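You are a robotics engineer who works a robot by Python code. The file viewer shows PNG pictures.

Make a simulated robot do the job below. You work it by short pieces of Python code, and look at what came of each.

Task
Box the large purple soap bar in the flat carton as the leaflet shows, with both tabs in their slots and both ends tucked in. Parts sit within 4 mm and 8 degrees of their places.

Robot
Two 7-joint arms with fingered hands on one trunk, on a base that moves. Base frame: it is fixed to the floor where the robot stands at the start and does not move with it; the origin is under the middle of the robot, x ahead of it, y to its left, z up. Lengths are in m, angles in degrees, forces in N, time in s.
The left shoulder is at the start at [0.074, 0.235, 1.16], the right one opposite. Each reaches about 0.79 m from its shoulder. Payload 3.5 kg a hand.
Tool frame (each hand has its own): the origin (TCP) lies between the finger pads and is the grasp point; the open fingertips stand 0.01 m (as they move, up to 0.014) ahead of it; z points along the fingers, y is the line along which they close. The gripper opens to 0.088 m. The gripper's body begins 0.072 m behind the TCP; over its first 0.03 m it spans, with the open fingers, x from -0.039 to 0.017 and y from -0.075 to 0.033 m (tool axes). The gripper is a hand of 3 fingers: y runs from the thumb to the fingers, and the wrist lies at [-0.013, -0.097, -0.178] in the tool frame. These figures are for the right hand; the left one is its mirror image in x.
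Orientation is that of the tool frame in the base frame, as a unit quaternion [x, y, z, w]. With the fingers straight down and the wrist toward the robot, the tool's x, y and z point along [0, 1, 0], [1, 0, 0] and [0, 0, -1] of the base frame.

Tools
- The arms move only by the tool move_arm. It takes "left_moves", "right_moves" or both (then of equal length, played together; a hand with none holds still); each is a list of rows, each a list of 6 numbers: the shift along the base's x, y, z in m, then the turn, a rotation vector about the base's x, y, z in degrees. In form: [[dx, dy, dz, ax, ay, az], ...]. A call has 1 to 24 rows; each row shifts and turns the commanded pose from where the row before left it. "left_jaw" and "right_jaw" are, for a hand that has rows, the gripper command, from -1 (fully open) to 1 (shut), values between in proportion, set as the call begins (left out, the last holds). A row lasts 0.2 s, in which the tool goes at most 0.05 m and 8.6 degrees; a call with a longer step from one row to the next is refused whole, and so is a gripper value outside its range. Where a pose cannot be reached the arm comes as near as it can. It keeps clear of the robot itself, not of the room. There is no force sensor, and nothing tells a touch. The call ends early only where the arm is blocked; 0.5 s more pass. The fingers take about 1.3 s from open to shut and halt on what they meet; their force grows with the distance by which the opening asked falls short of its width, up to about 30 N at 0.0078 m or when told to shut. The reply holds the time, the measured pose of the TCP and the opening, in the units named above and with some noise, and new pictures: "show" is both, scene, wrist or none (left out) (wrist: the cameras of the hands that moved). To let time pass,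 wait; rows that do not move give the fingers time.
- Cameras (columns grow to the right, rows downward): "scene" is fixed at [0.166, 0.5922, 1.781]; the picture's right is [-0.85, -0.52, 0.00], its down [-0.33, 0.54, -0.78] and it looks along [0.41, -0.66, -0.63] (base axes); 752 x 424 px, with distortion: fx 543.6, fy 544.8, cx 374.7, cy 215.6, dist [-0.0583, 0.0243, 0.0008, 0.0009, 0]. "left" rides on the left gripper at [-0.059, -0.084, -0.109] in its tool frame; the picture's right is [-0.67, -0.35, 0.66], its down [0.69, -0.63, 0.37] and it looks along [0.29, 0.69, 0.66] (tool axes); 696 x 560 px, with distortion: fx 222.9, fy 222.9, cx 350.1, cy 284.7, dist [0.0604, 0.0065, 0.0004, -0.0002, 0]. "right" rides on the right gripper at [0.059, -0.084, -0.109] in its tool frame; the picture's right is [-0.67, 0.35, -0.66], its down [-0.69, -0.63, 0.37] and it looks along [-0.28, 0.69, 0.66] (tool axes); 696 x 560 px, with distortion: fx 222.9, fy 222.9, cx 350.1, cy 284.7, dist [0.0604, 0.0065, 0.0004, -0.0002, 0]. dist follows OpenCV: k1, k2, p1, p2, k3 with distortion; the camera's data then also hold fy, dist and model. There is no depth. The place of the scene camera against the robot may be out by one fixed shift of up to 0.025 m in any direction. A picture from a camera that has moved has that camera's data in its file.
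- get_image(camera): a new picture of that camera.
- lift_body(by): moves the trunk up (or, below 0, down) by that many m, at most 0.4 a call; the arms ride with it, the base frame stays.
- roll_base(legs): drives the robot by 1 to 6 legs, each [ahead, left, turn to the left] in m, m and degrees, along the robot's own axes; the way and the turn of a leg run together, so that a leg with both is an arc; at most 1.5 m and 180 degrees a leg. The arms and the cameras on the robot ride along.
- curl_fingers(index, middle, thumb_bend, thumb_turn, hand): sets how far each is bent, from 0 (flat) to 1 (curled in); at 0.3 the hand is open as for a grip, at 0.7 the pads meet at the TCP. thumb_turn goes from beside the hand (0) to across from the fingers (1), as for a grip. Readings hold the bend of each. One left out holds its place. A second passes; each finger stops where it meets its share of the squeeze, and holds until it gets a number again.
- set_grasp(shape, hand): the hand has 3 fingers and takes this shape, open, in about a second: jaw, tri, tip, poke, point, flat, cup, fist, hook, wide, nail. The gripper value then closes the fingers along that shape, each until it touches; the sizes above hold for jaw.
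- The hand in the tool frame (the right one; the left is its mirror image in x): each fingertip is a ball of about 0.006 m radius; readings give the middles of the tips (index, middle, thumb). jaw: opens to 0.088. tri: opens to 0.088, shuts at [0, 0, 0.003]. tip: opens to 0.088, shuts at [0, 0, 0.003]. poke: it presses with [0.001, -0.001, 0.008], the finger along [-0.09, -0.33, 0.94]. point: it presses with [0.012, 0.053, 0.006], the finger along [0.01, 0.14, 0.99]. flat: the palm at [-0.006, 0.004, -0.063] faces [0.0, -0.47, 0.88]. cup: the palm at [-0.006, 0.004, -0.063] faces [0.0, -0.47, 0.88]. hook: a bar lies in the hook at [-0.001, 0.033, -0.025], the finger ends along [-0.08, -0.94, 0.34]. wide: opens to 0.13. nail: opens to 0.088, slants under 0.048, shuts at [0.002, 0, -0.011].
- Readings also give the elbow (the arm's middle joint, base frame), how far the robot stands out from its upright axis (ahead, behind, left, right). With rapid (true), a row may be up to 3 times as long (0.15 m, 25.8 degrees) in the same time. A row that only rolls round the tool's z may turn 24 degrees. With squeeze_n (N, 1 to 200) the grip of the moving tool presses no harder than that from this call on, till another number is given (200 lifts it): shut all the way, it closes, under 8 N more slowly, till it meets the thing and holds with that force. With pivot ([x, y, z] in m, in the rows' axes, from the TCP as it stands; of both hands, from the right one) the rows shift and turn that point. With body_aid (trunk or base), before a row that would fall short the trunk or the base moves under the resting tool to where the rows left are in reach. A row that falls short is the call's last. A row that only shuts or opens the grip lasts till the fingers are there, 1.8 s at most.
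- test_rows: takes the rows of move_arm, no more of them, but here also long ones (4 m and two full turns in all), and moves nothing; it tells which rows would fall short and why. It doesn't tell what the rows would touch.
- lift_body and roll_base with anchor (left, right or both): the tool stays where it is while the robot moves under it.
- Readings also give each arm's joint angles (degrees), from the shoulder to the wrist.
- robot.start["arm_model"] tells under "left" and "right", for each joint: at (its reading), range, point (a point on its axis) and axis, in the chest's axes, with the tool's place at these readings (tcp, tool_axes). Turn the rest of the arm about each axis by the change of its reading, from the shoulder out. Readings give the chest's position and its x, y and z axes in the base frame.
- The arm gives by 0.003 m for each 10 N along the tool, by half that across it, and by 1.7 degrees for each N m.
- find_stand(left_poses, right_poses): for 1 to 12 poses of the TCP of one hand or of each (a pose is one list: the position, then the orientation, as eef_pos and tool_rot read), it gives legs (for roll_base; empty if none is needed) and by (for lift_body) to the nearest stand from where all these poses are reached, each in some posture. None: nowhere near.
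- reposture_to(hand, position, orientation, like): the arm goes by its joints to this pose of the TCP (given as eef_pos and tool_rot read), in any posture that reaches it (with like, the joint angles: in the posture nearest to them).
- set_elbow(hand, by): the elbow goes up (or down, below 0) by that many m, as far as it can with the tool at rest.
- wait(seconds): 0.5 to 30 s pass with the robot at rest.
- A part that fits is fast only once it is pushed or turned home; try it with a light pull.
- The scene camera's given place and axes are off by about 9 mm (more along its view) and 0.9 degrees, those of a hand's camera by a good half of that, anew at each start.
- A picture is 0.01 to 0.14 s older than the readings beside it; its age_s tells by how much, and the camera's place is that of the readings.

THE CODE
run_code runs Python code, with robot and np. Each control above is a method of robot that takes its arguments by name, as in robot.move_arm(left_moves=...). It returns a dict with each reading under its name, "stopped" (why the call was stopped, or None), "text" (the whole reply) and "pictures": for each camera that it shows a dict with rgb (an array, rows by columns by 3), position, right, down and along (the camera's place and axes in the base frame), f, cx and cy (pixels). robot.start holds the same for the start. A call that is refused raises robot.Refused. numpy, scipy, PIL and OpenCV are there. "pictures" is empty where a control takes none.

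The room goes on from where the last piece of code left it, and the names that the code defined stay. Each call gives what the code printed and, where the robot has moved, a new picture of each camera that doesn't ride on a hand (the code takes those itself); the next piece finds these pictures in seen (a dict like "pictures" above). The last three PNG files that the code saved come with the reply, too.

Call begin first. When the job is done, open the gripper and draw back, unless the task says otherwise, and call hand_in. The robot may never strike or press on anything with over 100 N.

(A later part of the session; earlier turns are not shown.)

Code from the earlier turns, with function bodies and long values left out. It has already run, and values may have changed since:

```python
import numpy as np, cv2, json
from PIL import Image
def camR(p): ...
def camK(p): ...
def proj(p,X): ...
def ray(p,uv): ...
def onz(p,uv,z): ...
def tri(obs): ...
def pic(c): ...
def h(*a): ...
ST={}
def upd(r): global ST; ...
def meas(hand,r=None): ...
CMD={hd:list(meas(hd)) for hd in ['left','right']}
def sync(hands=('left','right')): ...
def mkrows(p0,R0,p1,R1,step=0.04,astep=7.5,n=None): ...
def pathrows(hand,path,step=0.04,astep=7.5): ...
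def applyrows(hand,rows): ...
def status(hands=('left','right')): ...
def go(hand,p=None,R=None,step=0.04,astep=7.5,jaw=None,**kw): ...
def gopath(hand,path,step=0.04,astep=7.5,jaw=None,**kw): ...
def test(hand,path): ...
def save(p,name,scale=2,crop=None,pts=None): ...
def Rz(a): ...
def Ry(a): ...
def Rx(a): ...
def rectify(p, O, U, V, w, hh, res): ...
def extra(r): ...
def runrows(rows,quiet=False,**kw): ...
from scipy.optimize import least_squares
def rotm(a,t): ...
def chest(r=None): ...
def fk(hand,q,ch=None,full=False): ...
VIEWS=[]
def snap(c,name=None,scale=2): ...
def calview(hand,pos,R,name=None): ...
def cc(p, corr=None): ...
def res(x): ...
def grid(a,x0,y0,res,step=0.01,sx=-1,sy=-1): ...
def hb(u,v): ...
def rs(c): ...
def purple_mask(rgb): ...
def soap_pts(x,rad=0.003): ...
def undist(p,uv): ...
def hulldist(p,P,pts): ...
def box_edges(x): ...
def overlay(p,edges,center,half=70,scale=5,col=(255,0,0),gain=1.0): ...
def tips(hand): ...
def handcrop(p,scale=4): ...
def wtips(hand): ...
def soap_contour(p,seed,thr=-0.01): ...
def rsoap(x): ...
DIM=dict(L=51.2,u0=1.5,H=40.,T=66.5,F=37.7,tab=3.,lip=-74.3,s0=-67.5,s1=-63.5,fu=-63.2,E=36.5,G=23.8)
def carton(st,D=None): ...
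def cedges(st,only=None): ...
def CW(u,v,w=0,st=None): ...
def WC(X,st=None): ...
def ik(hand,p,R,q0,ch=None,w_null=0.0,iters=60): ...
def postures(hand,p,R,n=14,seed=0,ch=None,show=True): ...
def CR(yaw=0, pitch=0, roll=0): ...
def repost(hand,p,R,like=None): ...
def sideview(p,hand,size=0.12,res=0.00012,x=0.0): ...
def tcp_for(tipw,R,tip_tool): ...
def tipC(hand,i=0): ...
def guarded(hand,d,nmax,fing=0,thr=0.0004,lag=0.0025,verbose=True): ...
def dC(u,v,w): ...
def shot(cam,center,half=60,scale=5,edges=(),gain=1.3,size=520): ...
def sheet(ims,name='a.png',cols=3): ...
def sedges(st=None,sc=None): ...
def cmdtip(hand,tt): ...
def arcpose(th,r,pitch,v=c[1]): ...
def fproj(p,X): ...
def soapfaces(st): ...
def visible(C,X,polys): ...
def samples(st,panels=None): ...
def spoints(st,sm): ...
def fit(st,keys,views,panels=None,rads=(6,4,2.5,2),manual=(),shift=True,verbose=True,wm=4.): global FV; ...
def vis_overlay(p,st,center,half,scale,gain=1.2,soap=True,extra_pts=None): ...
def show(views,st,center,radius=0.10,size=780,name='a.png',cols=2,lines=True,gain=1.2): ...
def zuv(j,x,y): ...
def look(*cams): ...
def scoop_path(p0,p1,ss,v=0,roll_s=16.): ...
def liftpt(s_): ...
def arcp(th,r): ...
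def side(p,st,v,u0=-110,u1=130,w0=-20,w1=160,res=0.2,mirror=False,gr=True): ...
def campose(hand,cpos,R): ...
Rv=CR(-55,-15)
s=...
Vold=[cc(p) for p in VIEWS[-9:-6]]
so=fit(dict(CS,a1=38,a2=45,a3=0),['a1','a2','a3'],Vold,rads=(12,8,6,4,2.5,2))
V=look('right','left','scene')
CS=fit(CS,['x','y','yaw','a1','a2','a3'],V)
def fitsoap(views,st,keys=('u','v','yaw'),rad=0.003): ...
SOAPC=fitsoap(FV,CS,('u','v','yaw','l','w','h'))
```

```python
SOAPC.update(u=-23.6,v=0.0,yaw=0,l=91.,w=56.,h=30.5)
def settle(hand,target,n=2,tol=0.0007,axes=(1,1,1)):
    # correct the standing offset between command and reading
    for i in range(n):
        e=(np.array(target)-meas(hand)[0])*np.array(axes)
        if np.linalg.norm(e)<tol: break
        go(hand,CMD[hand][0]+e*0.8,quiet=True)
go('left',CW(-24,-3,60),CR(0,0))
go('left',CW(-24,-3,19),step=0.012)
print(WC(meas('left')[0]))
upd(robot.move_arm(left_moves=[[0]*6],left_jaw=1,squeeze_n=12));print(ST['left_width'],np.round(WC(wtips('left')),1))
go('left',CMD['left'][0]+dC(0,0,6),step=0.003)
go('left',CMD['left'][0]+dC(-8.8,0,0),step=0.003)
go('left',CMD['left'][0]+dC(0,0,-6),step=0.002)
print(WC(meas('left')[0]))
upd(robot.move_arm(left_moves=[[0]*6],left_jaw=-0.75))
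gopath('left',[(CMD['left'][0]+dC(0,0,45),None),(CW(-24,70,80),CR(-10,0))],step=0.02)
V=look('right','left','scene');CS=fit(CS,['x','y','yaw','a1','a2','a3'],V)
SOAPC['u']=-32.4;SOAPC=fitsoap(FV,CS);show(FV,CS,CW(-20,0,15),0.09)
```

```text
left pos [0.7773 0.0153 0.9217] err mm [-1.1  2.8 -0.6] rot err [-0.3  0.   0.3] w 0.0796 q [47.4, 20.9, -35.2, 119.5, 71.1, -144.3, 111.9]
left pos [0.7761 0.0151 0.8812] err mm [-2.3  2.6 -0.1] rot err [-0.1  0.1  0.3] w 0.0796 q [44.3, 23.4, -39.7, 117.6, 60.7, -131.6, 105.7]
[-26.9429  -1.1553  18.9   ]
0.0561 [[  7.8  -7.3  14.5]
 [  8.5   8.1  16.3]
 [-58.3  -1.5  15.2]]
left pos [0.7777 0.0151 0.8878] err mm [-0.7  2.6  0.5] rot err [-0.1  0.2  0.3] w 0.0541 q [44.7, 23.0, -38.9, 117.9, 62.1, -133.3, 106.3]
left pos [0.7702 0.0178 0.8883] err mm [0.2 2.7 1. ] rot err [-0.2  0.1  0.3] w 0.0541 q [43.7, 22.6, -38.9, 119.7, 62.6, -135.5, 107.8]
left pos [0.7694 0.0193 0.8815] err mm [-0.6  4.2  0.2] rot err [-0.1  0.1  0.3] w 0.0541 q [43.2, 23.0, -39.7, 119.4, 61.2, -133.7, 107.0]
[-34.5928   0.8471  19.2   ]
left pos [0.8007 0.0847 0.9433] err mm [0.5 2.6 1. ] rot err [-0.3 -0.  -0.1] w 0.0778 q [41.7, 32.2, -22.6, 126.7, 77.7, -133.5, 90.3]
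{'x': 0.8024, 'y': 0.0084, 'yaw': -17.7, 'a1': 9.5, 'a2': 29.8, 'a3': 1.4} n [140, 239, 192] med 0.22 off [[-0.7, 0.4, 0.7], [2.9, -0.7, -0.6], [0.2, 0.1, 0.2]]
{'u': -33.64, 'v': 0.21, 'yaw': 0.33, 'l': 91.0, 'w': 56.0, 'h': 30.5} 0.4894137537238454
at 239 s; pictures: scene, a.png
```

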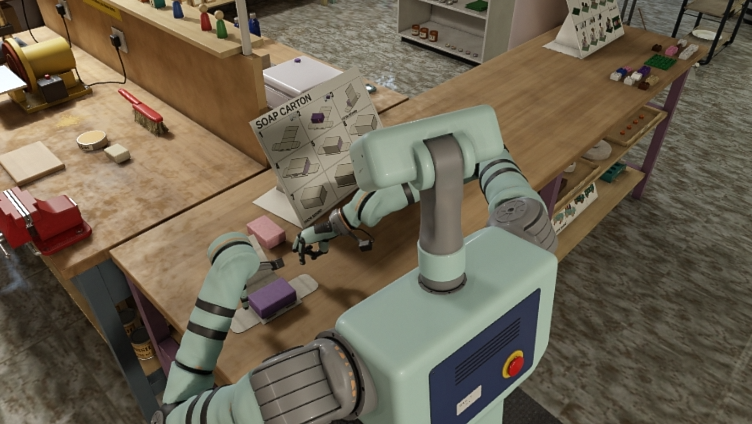

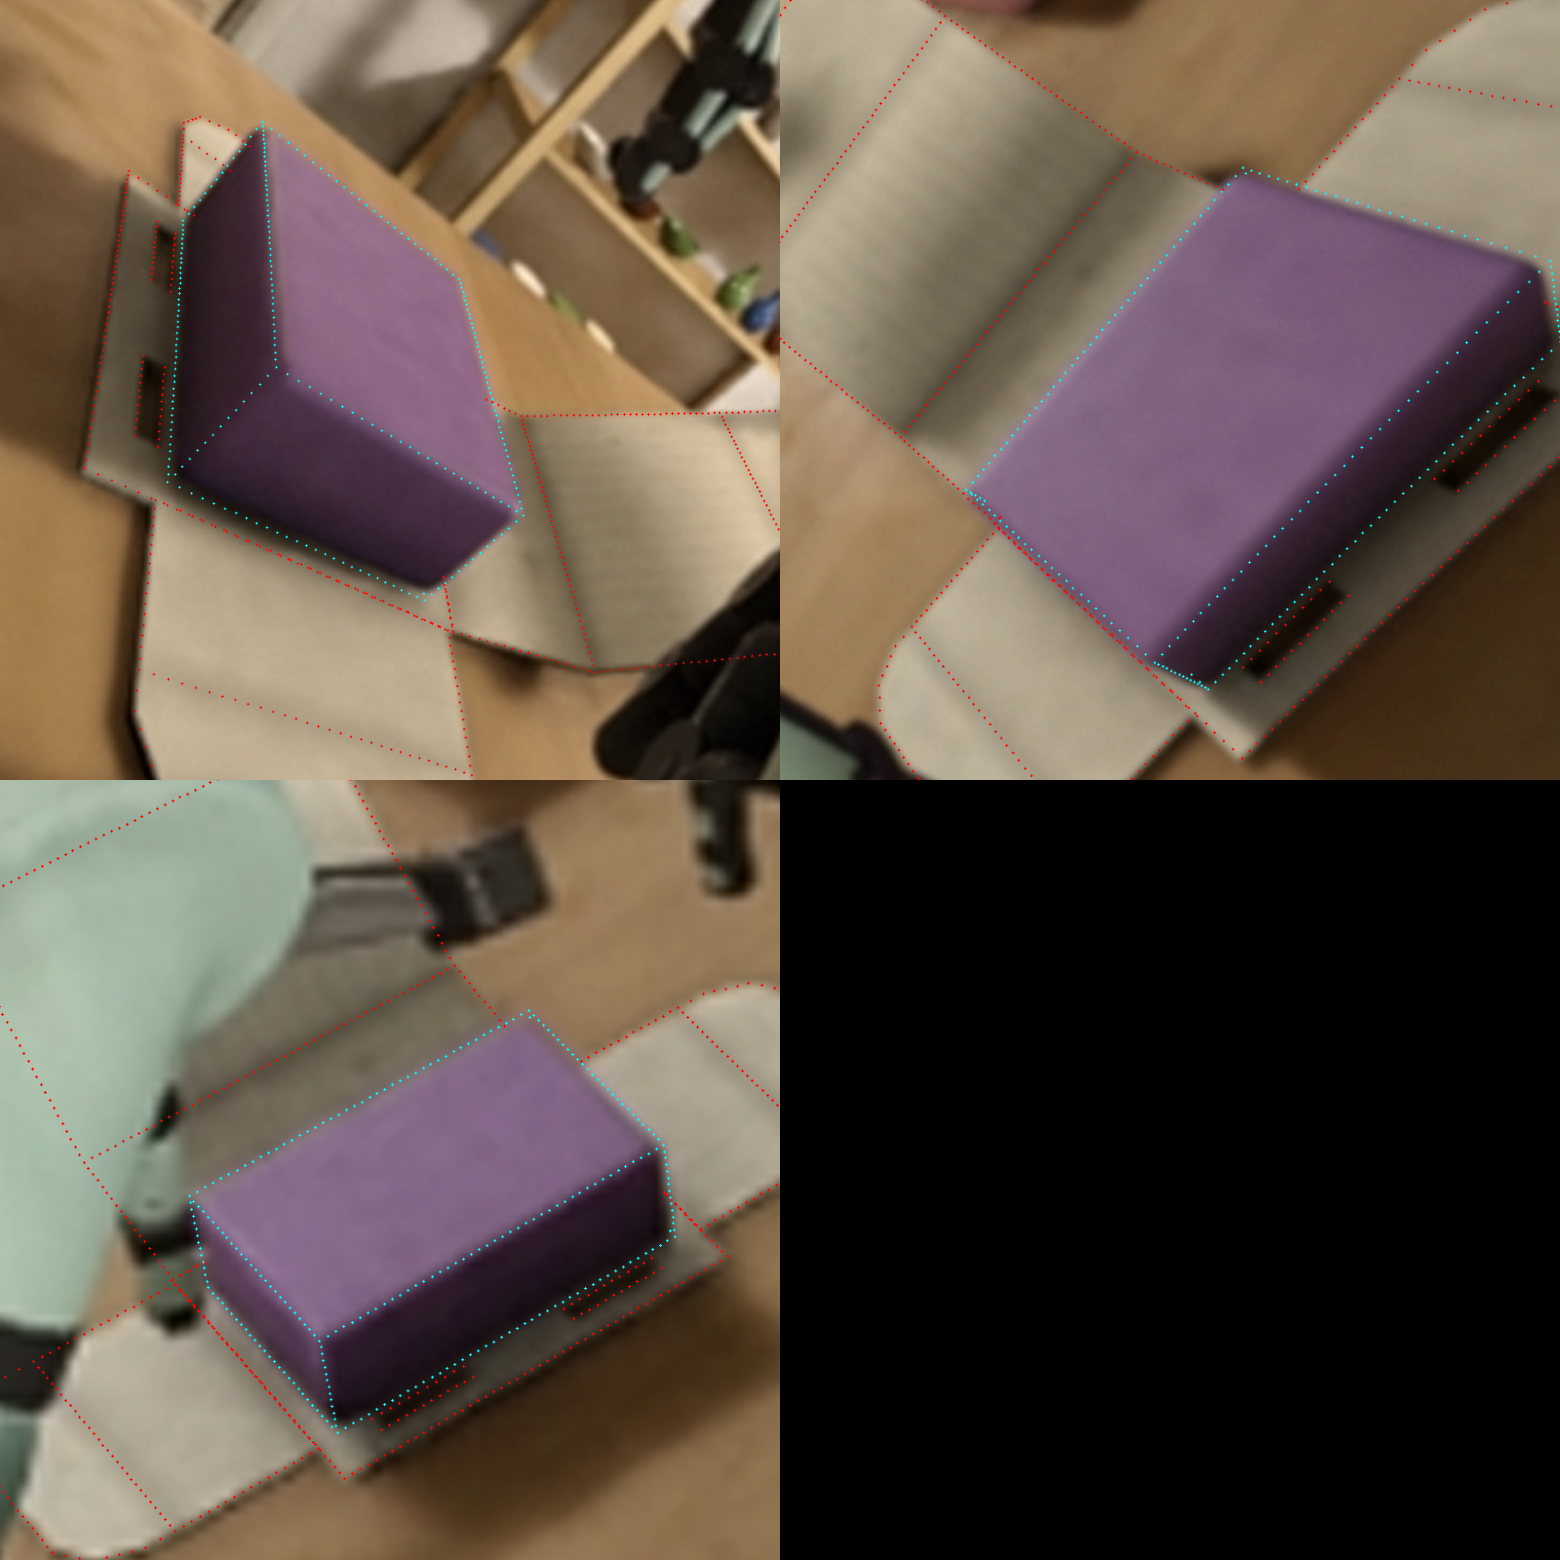

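```python
SOAPC.update(u=-33.3,v=0,yaw=0)
CMD['left'][0]=CMD['left'][0]+[0,0.0026,0.0006]
Rv=CR(48,-20);pv=campose('right',CW(-75,-205,115),Rv);print(WC(pv))
go('right',pv,Rv);print(ST['right_elbow'])
go('left',CW(20,20,130),CR(0,10))
upd(robot.curl_fingers(index=0.68,middle=0.68,thumb_bend=0.0,hand='left'));print(ST['left_bend'],tips('left').tolist())
tm=tips('left')[:2].mean(0)
def chain(a1,a2,a3):
    q=np.array([DIM['u0'],0.]);out=[q];a=0
    for an,ln in ((a1,DIM['H']),(a2,DIM['T']),(a3,DIM['F'])):
        a+=np.radians(an);q=q+ln*np.array([np.cos(a),np.sin(a)]);out.append(q)
    return np.array(out)
def ballon(a1,a2,a3,d,off=8.):
    c=chain(a1,a2,a3);t=(c[3]-c[2])/DIM['F'];n=np.array([t[1],-t[0]]);return c[2]+t*d+n*off
def lpose(uw,pitch,v=0,yaw=0):
    R=CR(yaw,pitch);return tcp_for(CW(uw[0],v,uw[1]),R,tm),R
print(chain(9.5,30,1.4),ballon(9.5,30,1.4,28,13))
gopath('left',[lpose((145,110),20),lpose((140,60),22),lpose((125,55),22)],step=0.02)
V=look('right','left','scene');CS=fit(CS,['x','y','yaw','a1','a2','a3'],V);show(FV,CS,CW(30,0,40),0.13)
```

```text
[  46.6081 -158.1146   41.3032]
right pos [ 0.7997 -0.1574  0.9008] err mm [ 1.1 -1.  -2.8] rot err [ 0.3 -0.   0.3] w 0.0 q [71.9, 62.0, -76.9, 106.2, 56.8, -23.7, 39.5]
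[0.4482, -0.4084, 1.1187]
left pos [0.8263 0.0218 0.9935] err mm [-1.2  0.4  1.2] rot err [-0.   0.2  0.3] w 0.0778 q [67.7, 33.2, -35.8, 105.5, 99.9, -141.2, 115.2]
[0.55, 0.51, 0.01, 0.98] [[-0.0058, 0.02, 0.0051], [0.0104, 0.0252, 0.0057], [0.0038, -0.0638, -0.0056]]
[[  1.5      0.    ]
 [ 40.9514   6.6019]
 [ 92.2645  48.9011]
 [120.7601  73.5848]] [121.94    57.4078]
left pos [ 0.9023 -0.0246  0.9329] err mm [-0.4  1.5  2.1] rot err [-0.2 -0.3  0. ] w 0.0595 q [73.2, 19.4, -32.8, 66.0, 82.9, -122.7, 83.6]
{'x': 0.8016, 'y': 0.0089, 'yaw': -17.8, 'a1': 13.1, 'a2': 29.7, 'a3': -0.0} n [168, 122, 181] med 0.24 off [[-0.2, -0.6, 2.0], [1.8, 0.1, -1.5], [-0.0, 0.3, -0.0]]
at 245 s; pictures: scene, a.png
```

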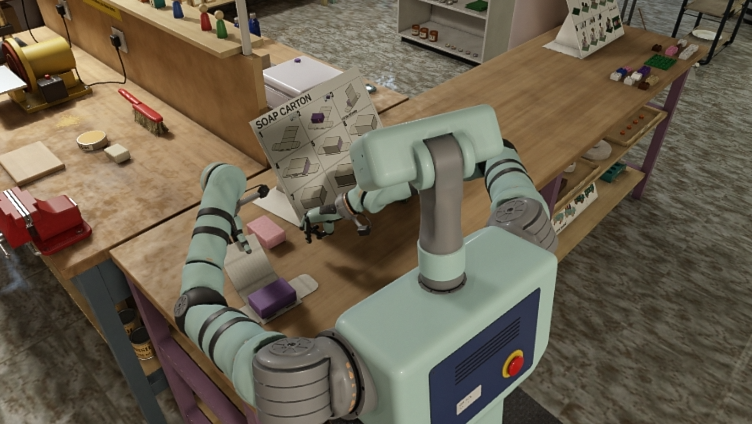

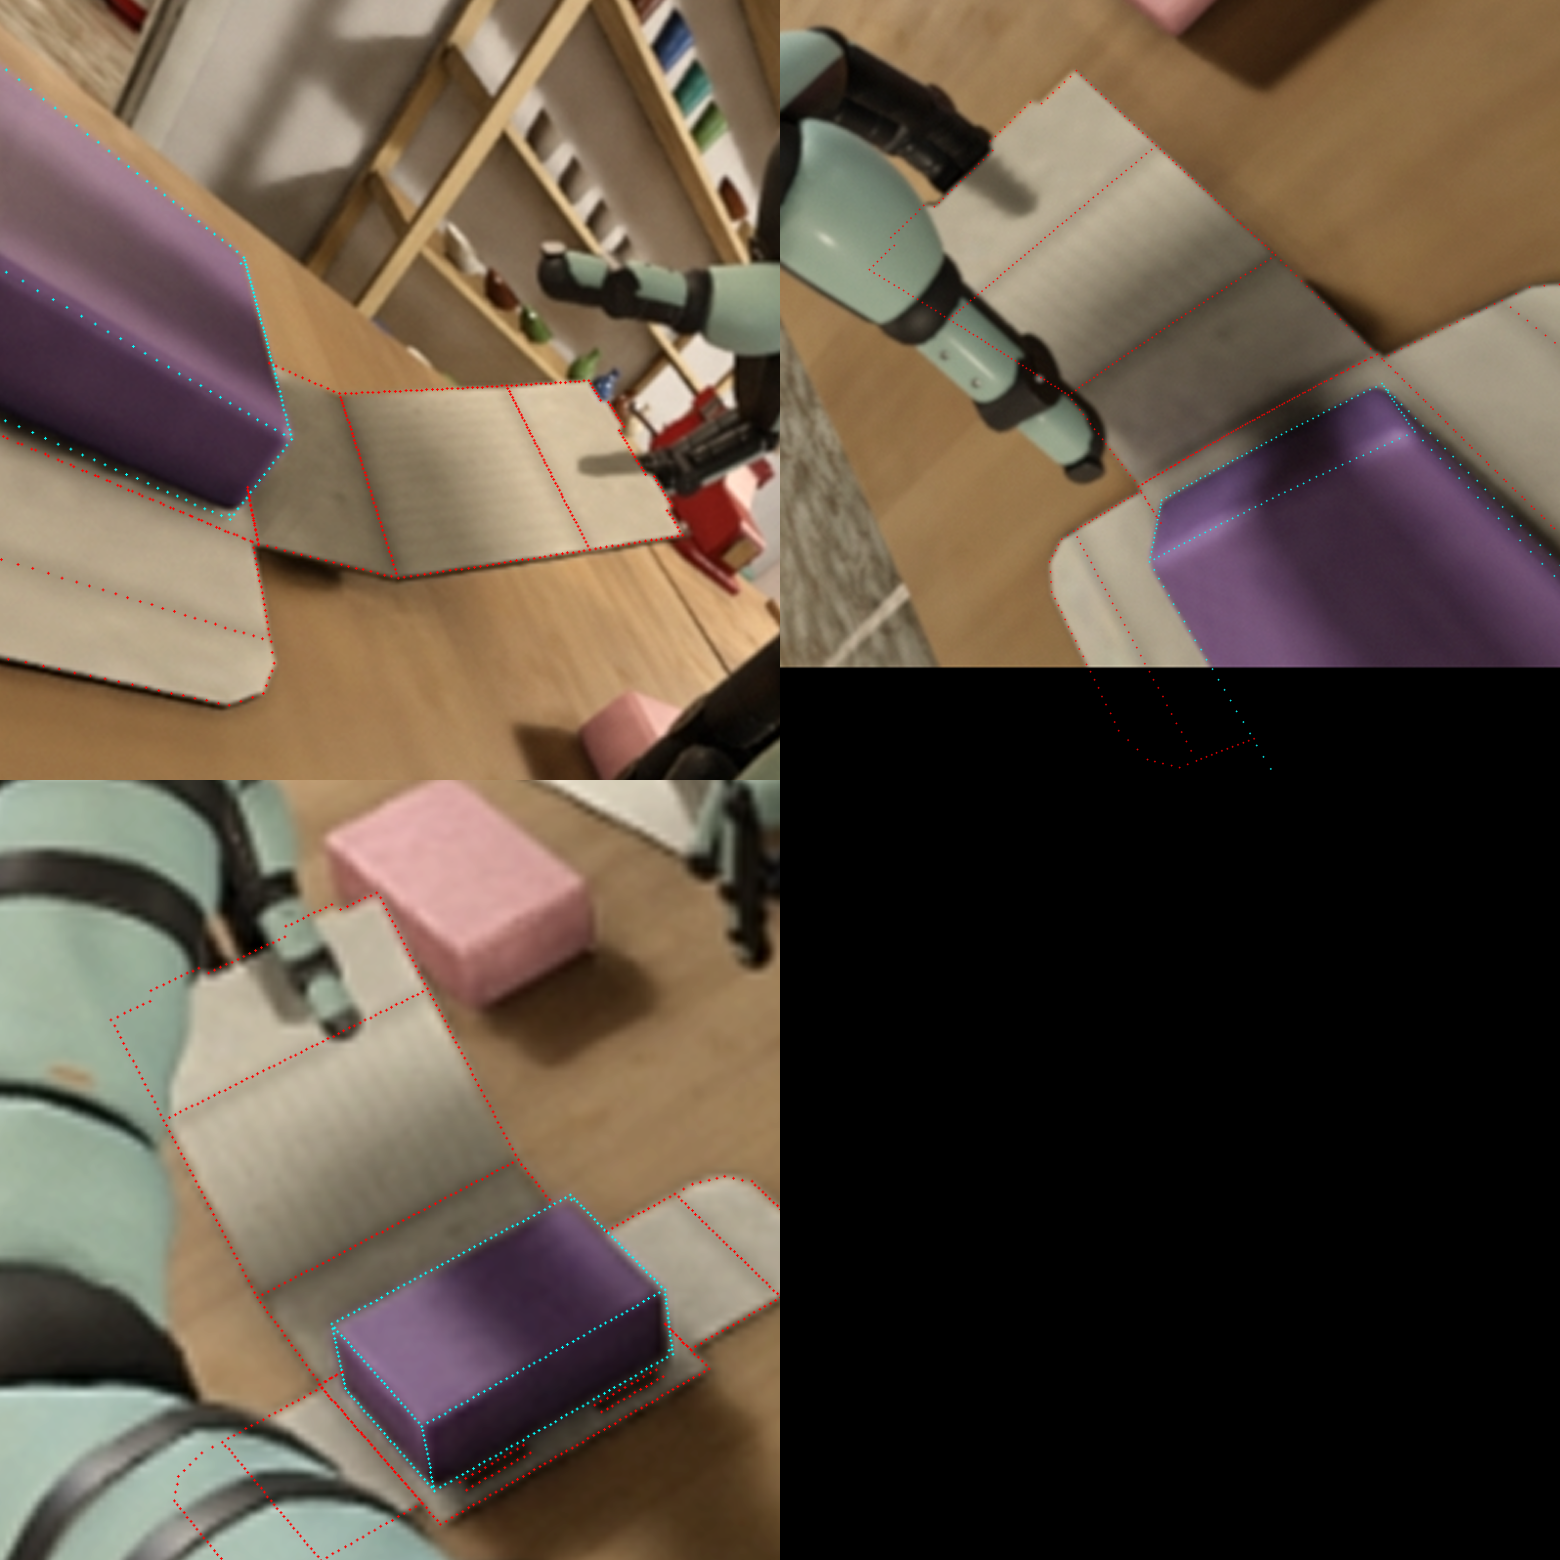

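```python
print(ST['left_bend'],tips('left').tolist())
tm=tips('left')[:2].mean(0);print(cmdtip('left',tm))
def refit(guess,keys=('x','y','yaw','a1','a2','a3'),cams=('right','left','scene'),rads=(10,6,4,2.5,2),**kw):
    global V
    V=look(*cams);return fit(dict(CS,**guess),list(keys),V,rads=rads,**kw)
path=[lpose(ballon(a1,a2,4,d),pt) for a1,a2,d,pt in [(17,33,24,22),(22,36,24,22),(27,39,24,21),(32,42,24,20),(37,44,24,19),(42,45,23,18),(47,45,23,17),(52,45,22,16)]]
gopath('left',path,step=0.02);print(np.round(WC(wtips('left')),1))
s=refit(dict(a1=52,a2=45,a3=4));print(WC([s['x'],s['y'],s['z']]));show(FV,s,CW(10,0,50),0.13)
```

```text
[0.68, 0.68, 0.0, 1.0] [[-0.0051, 0.0078, 0.0031], [0.009, 0.0083, 0.0025], [0.0013, -0.0647, -0.006]]
[113.3151  -0.4491  62.8612]
left pos [0.815  0.0043 0.9886] err mm [-0.1  1.7  0.7] rot err [-0.1  0.1  0.1] w 0.0594 q [71.8, 32.2, -39.9, 100.4, 106.0, -140.1, 117.4]
[[ 22.1  -4.5 120.7]
 [ 22.1   8.2 119.8]
 [-46.4   0.9 149.9]]
{'x': 0.7984, 'y': 0.0152, 'yaw': -16.7, 'a1': 51.3, 'a2': 37.4, 'a3': 22.5} n [18, 92, 101] med 0.21 off [[0.1, -0.0, 3.1], [-3.5, 0.0, -0.1], [0.0, 14.0, 0.0]]
[-5.0277  4.9926  0.    ]
at 247 s; pictures: scene, a.png
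```

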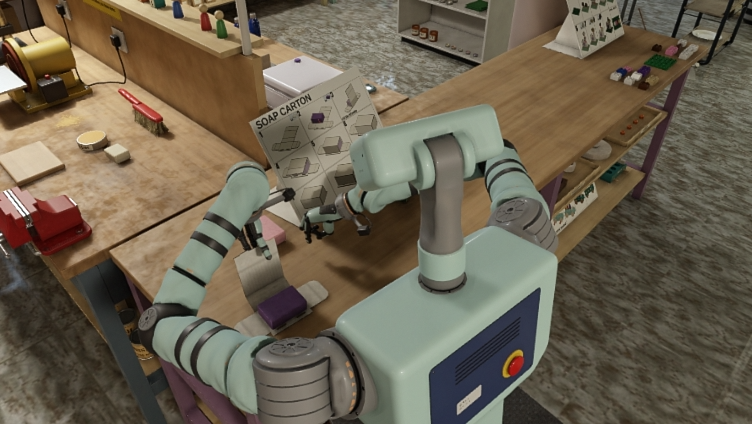

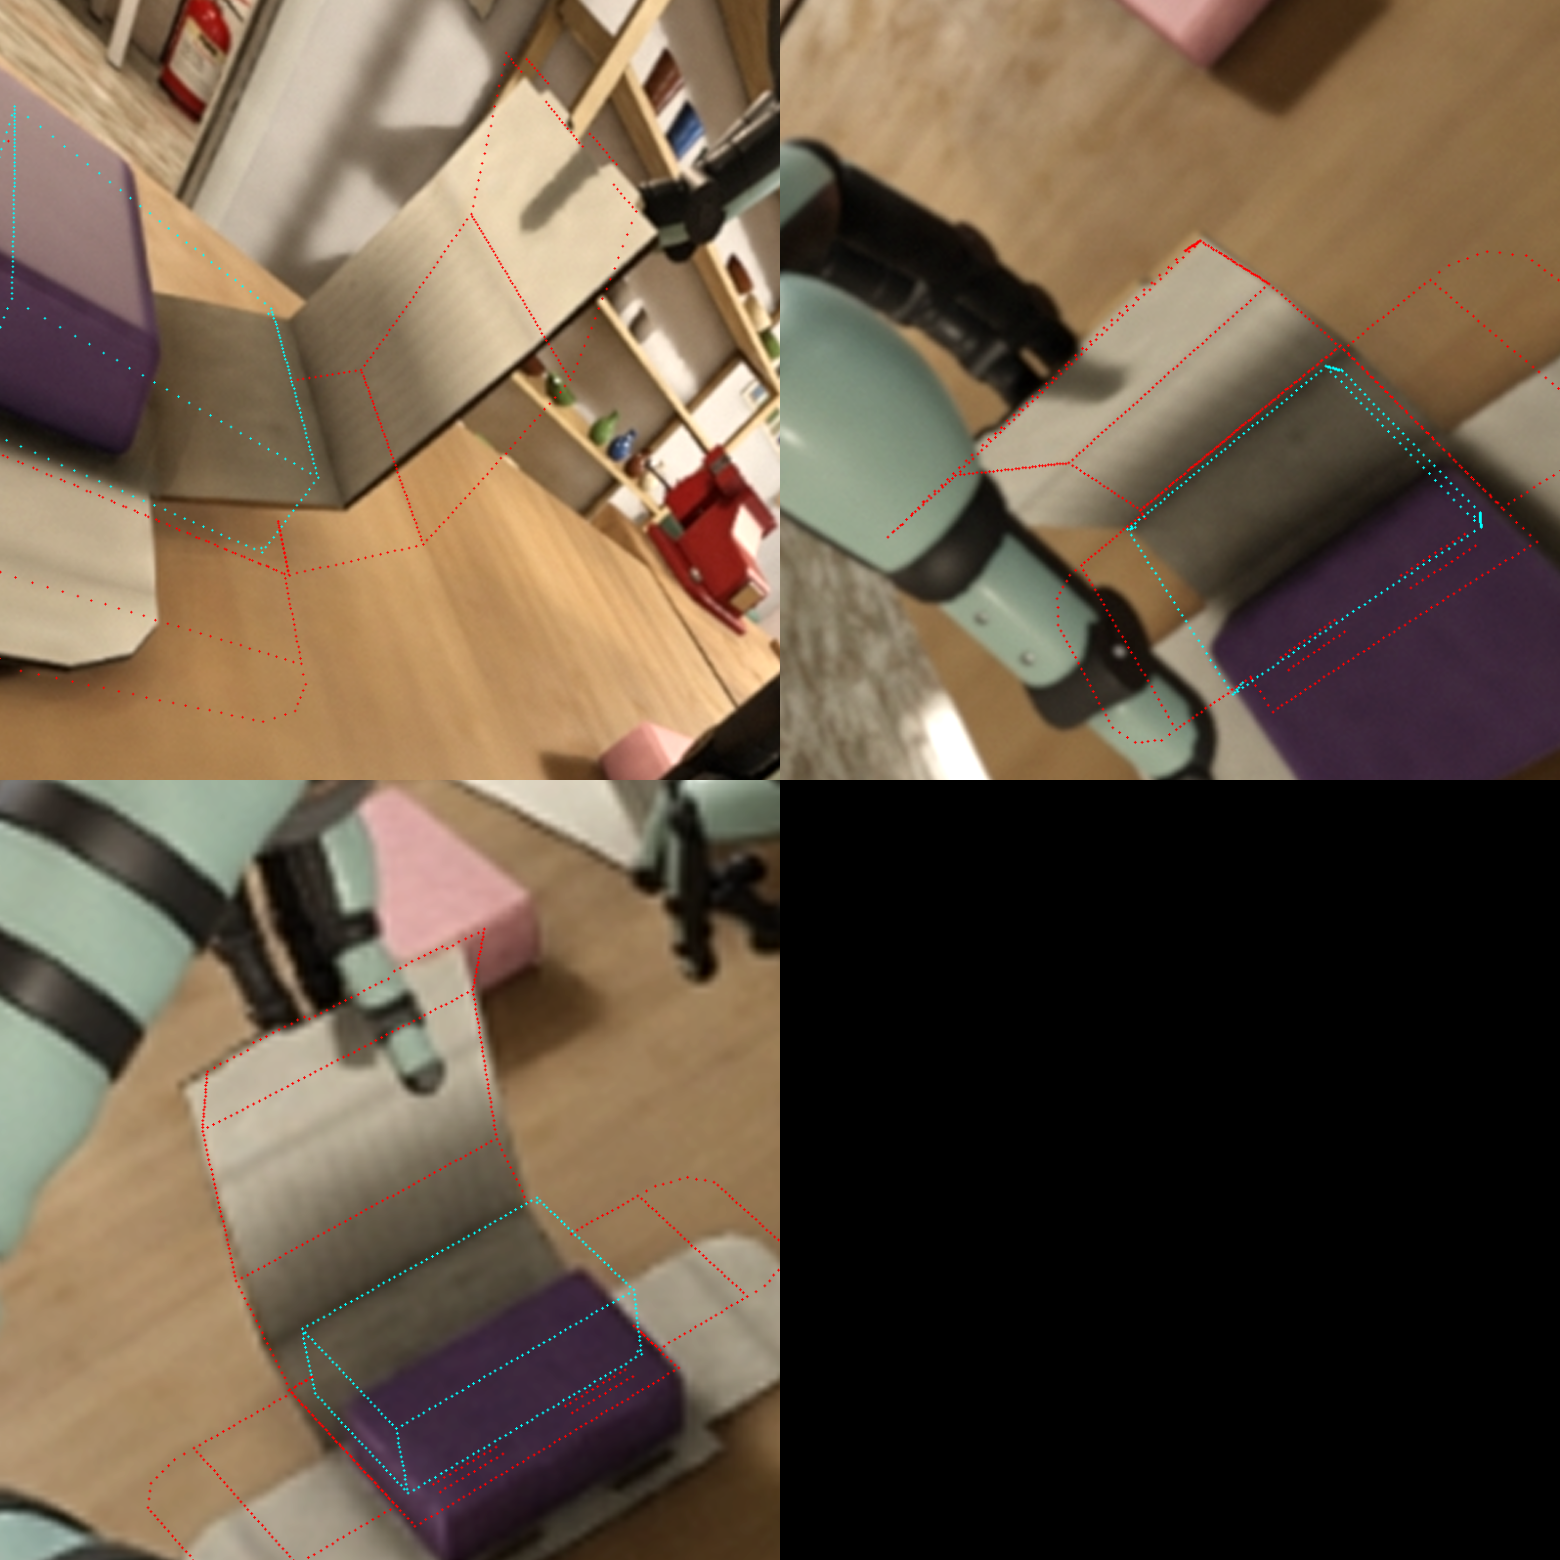

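```python
BASEP=['base','slot1','slot-1','lflap','rflap','ltongue','rtongue']
c=CW(-38,0,0)
s=fit(dict(CS,x=c[0],y=c[1],a1=30,a2=45,a3=3),['x','y','yaw'],V,panels=BASEP,rads=(16,10,6,4,2.5),shift=False)
s=fit(s,['x','y','yaw','a1','a2','a3'],V,rads=(12,8,6,4,2.5,2));print(WC([s['x'],s['y'],s['z']]));show(FV,s,CW(-20,0,40),0.14)
```

```text
{'x': 0.7626, 'y': 0.0209, 'yaw': -17.0} n [2, 91, 67] med 0.38 off [[0.0, 0.0, 0.0], [0.0, 0.0, 0.0], [0.0, 0.0, 0.0]]
{'x': 0.7655, 'y': 0.0218, 'yaw': -16.9, 'a1': 40.1, 'a2': 37.5, 'a3': 2.7} n [92, 143, 218] med 0.24 off [[-0.0, 0.0, -2.7], [1.8, -0.2, -4.4], [-0.2, 3.0, -0.6]]
[-38.3061   1.1772   0.    ]
at 247 s; pictures: a.png
```

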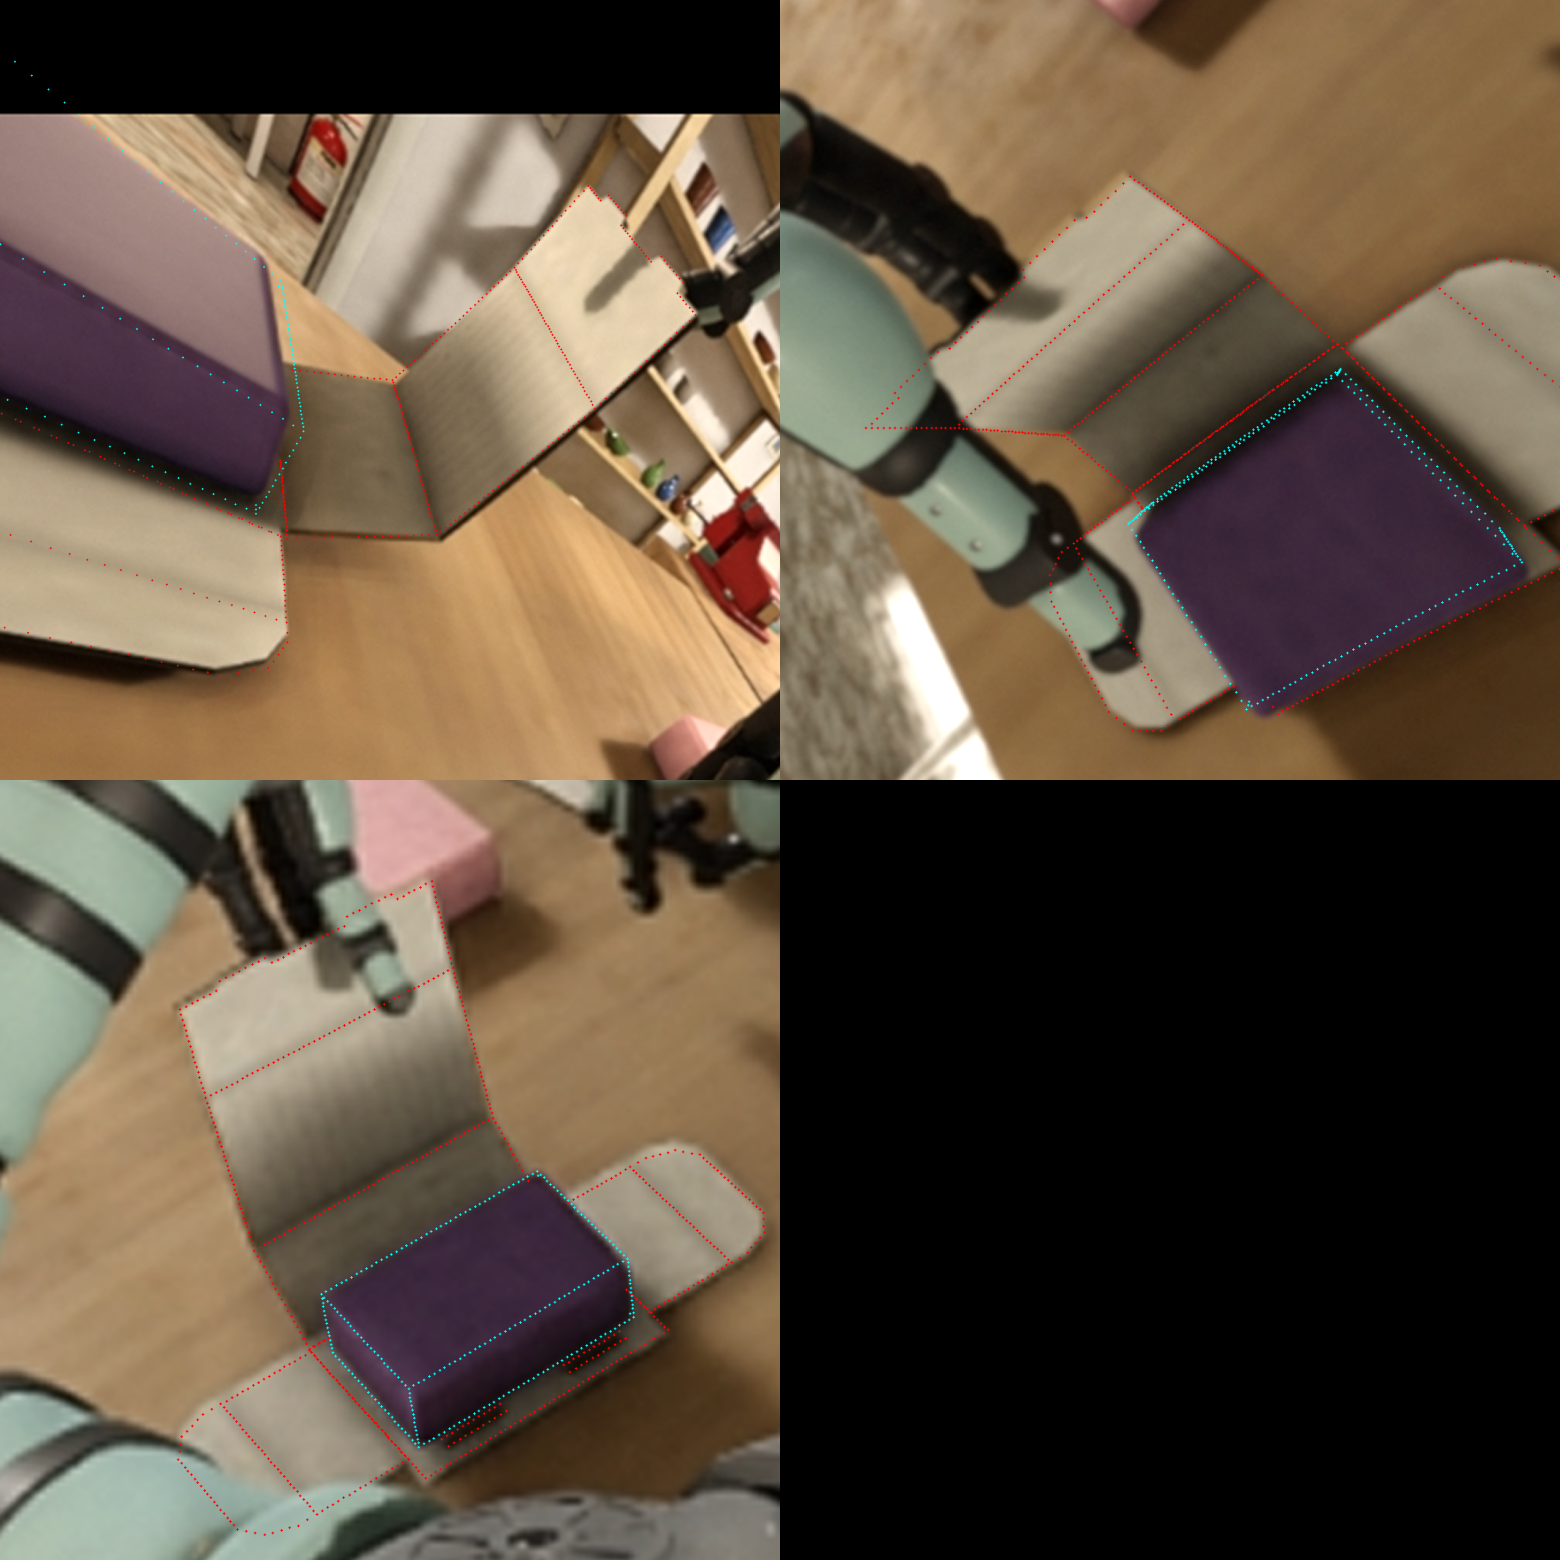

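```python
s2=fit(dict(s,pitch=0),['x','y','z','pitch','yaw','a1','a2','a3'],V,rads=(6,4,2.5,2))
CS=dict(s)
go('left',CMD['left'][0]+dC(14,0,-7),step=0.005)
Rp=CR(70,-25);tr=tips('right')[0].copy()
gopath('right',[(tcp_for(CW(-10,-100,50),Rp,tr),Rp),(tcp_for(CW(-18,-68,25),Rp,tr),Rp)],step=0.025);print(ST['right_elbow'])
s=refit(dict(a1=30,a2=36,a3=2));print(WC([s['x'],s['y'],s['z']]));CS=s;show(FV,s,CW(-20,0,40),0.14)
```

```text
{'x': 0.7634, 'y': 0.0209, 'z': 0.8703, 'pitch': -5.5, 'yaw': -16.9, 'a1': 25.8, 'a2': 48.9, 'a3': -0.6} n [102, 156, 235] med 0.24 off [[-0.2, 0.0, 1.0], [0.4, -1.3, -0.4], [-0.1, 0.3, -0.0]]
left pos [ 0.8271 -0.002   0.982 ] err mm [-1.3 -0.5  1.1] rot err [-0.1  0.5  0.2] w 0.0591 q [71.0, 30.3, -38.6, 96.7, 102.2, -138.6, 112.9]
right pos [ 0.7285 -0.0399  0.8885] err mm [-0.9  0.  -1. ] rot err [0.2 0.2 0.1] w 0.0 q [71.3, 56.0, -81.6, 114.8, 57.7, -15.0, 23.5]
[0.469, -0.3953, 1.0992]
{'x': 0.7647, 'y': 0.019, 'yaw': -17.0, 'a1': 22.1, 'a2': 53.9, 'a3': -6.9} n [100, 165, 232] med 0.23 off [[-0.3, 0.6, -1.6], [0.7, -2.0, -1.5], [-0.1, -0.1, 0.1]]
[ 0.0299 -2.8573  0.    ]
at 250 s; pictures: scene, a.png
```

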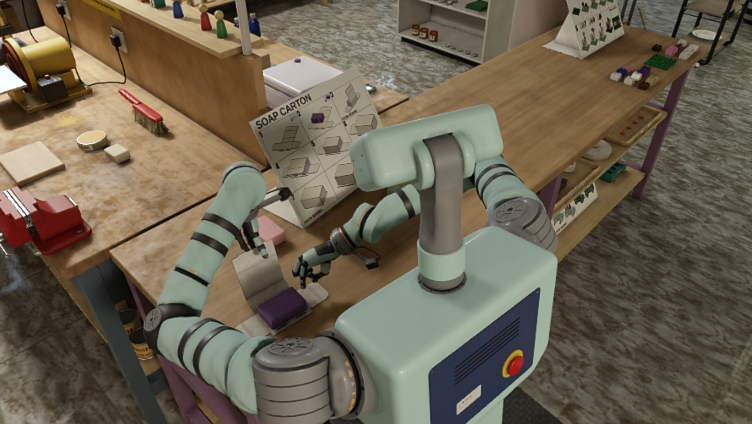

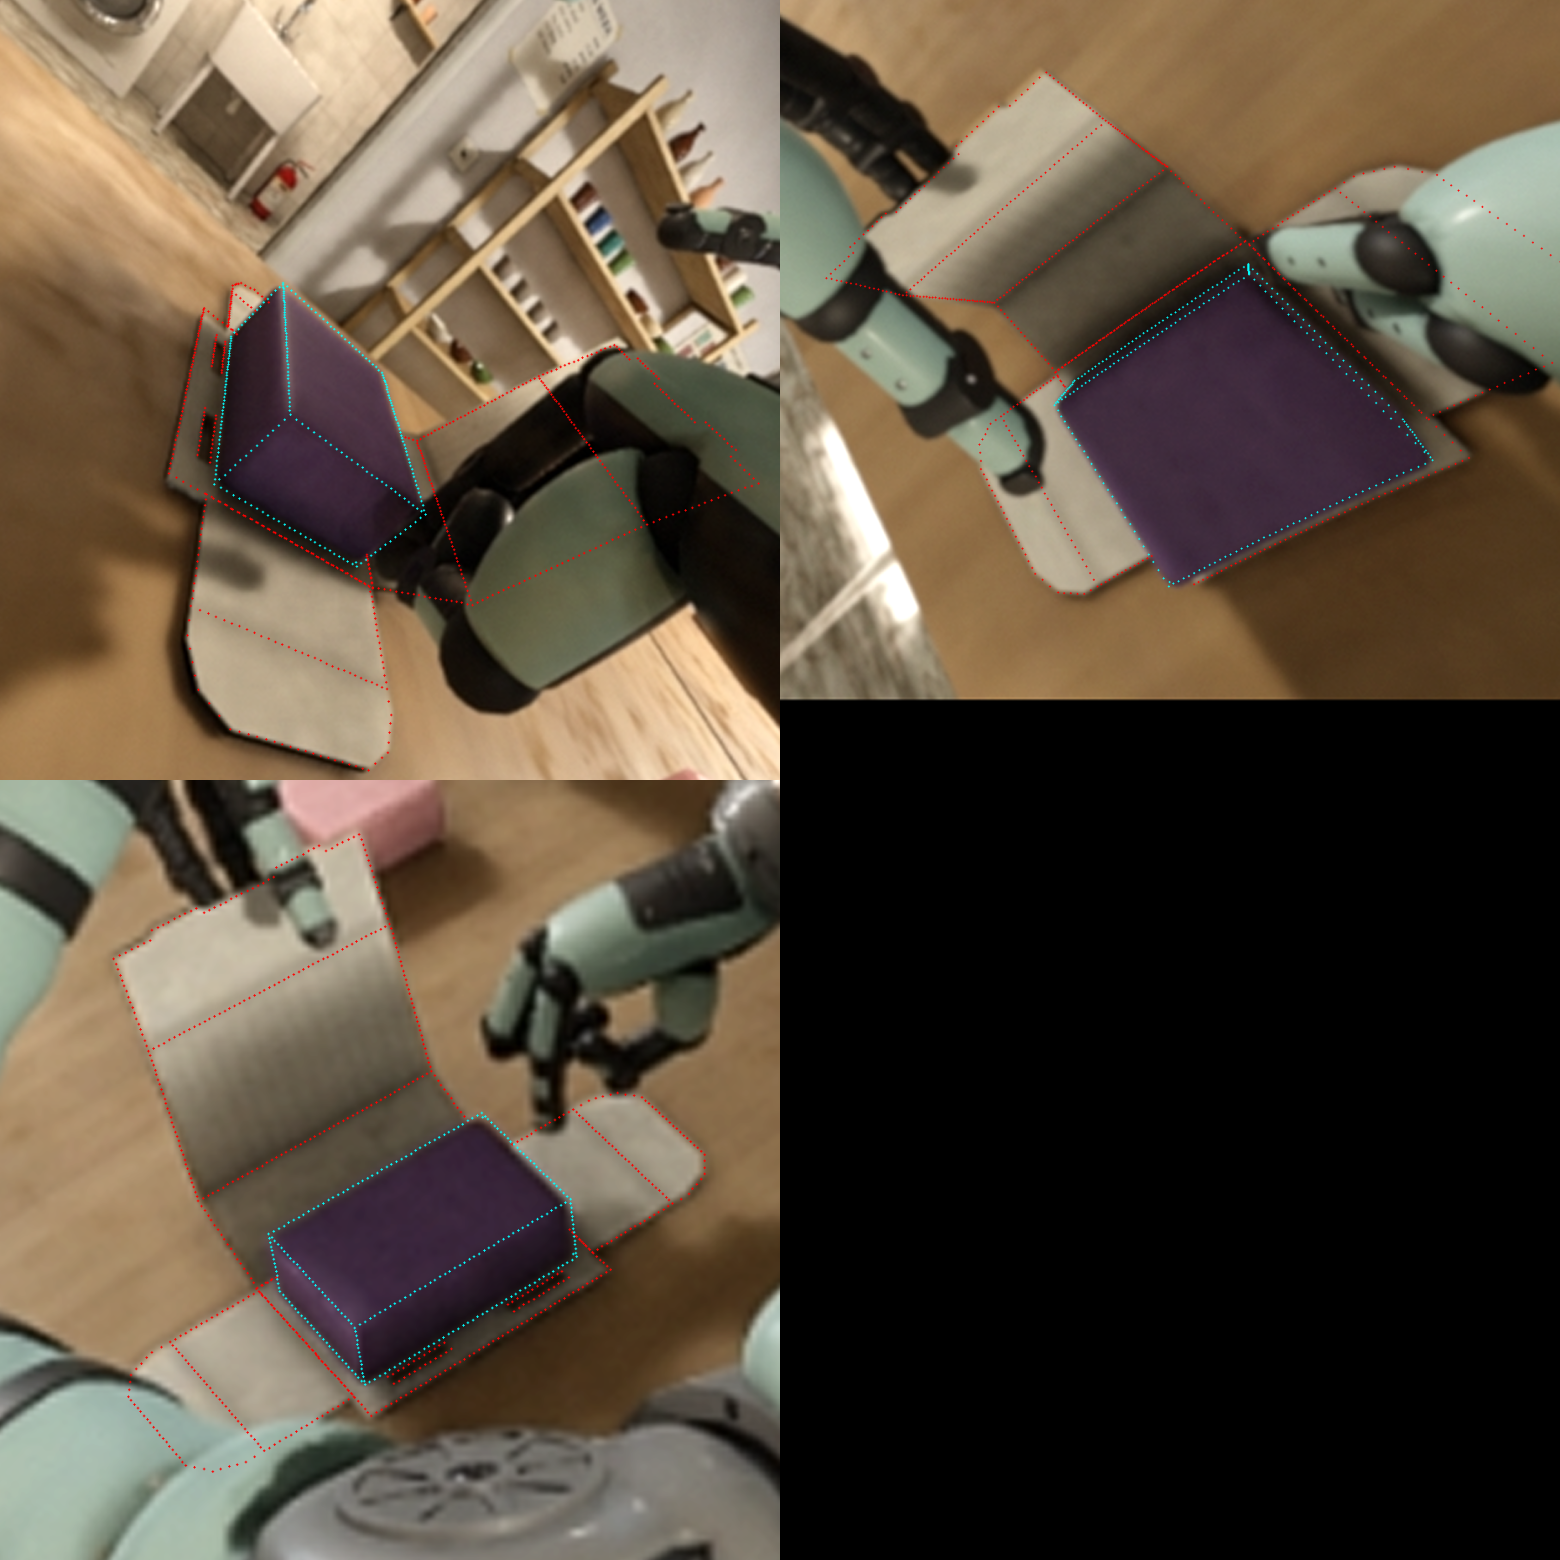

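```python
CS.update(y=0.0200)
go('right',tcp_for(CW(-18,-67,2.8),Rp,tr),step=0.003);print(tipC('right'))
print(cmdtip('left',tm),ballon(22,50,0,36))
path=[lpose(ballon(a1,a2,2,d),pt) for a1,a2,d,pt in [(25,52,31,15),(30,53,29,15),(35,54,27,14),(40,54,26,13),(45,54,25,12),(50,54,24,11),(55,54,23,10)]]
gopath('left',path,step=0.02);print(np.round(WC(wtips('left')),1),tipC('right'))
s=refit(dict(a1=52,a2=56,a3=2));print(WC([s['x'],s['y'],s['z']]));show(FV,s,CW(-10,0,50),0.13)
```

```text
right pos [ 0.7285 -0.0423  0.8683] err mm [-0.2 -1.6  1. ] rot err [0.1 0.  0. ] w 0.0 q [69.0, 54.8, -82.2, 112.7, 55.9, -13.0, 21.7]
[-17.6273 -66.7649   3.5585]
[ 74.2044  -0.0491 113.647 ] [ 77.87   109.9954]
left pos [0.7575 0.0211 0.9871] err mm [-1.5  1.4  0.7] rot err [-0.1  0.1 -0. ] w 0.0585 q [72.6, 38.9, -47.5, 118.8, 108.2, -140.1, 133.6]
[[ -1.2  -5.9 120.5]
 [  0.4   8.9 120.7]
 [-69.9   0.3 142. ]] [-17.4112 -67.7646   5.5906]
{'x': 0.7642, 'y': 0.02, 'yaw': -16.7, 'a1': 46.8, 'a2': 65.3, 'a3': 1.4} n [112, 106, 181] med 0.24 off [[-3.3, 0.5, 0.3], [0.4, -0.4, -0.3], [-0.2, -0.0, 0.1]]
[-0.4605 -0.1793  0.    ]
at 254 s; pictures: scene, a.png
```

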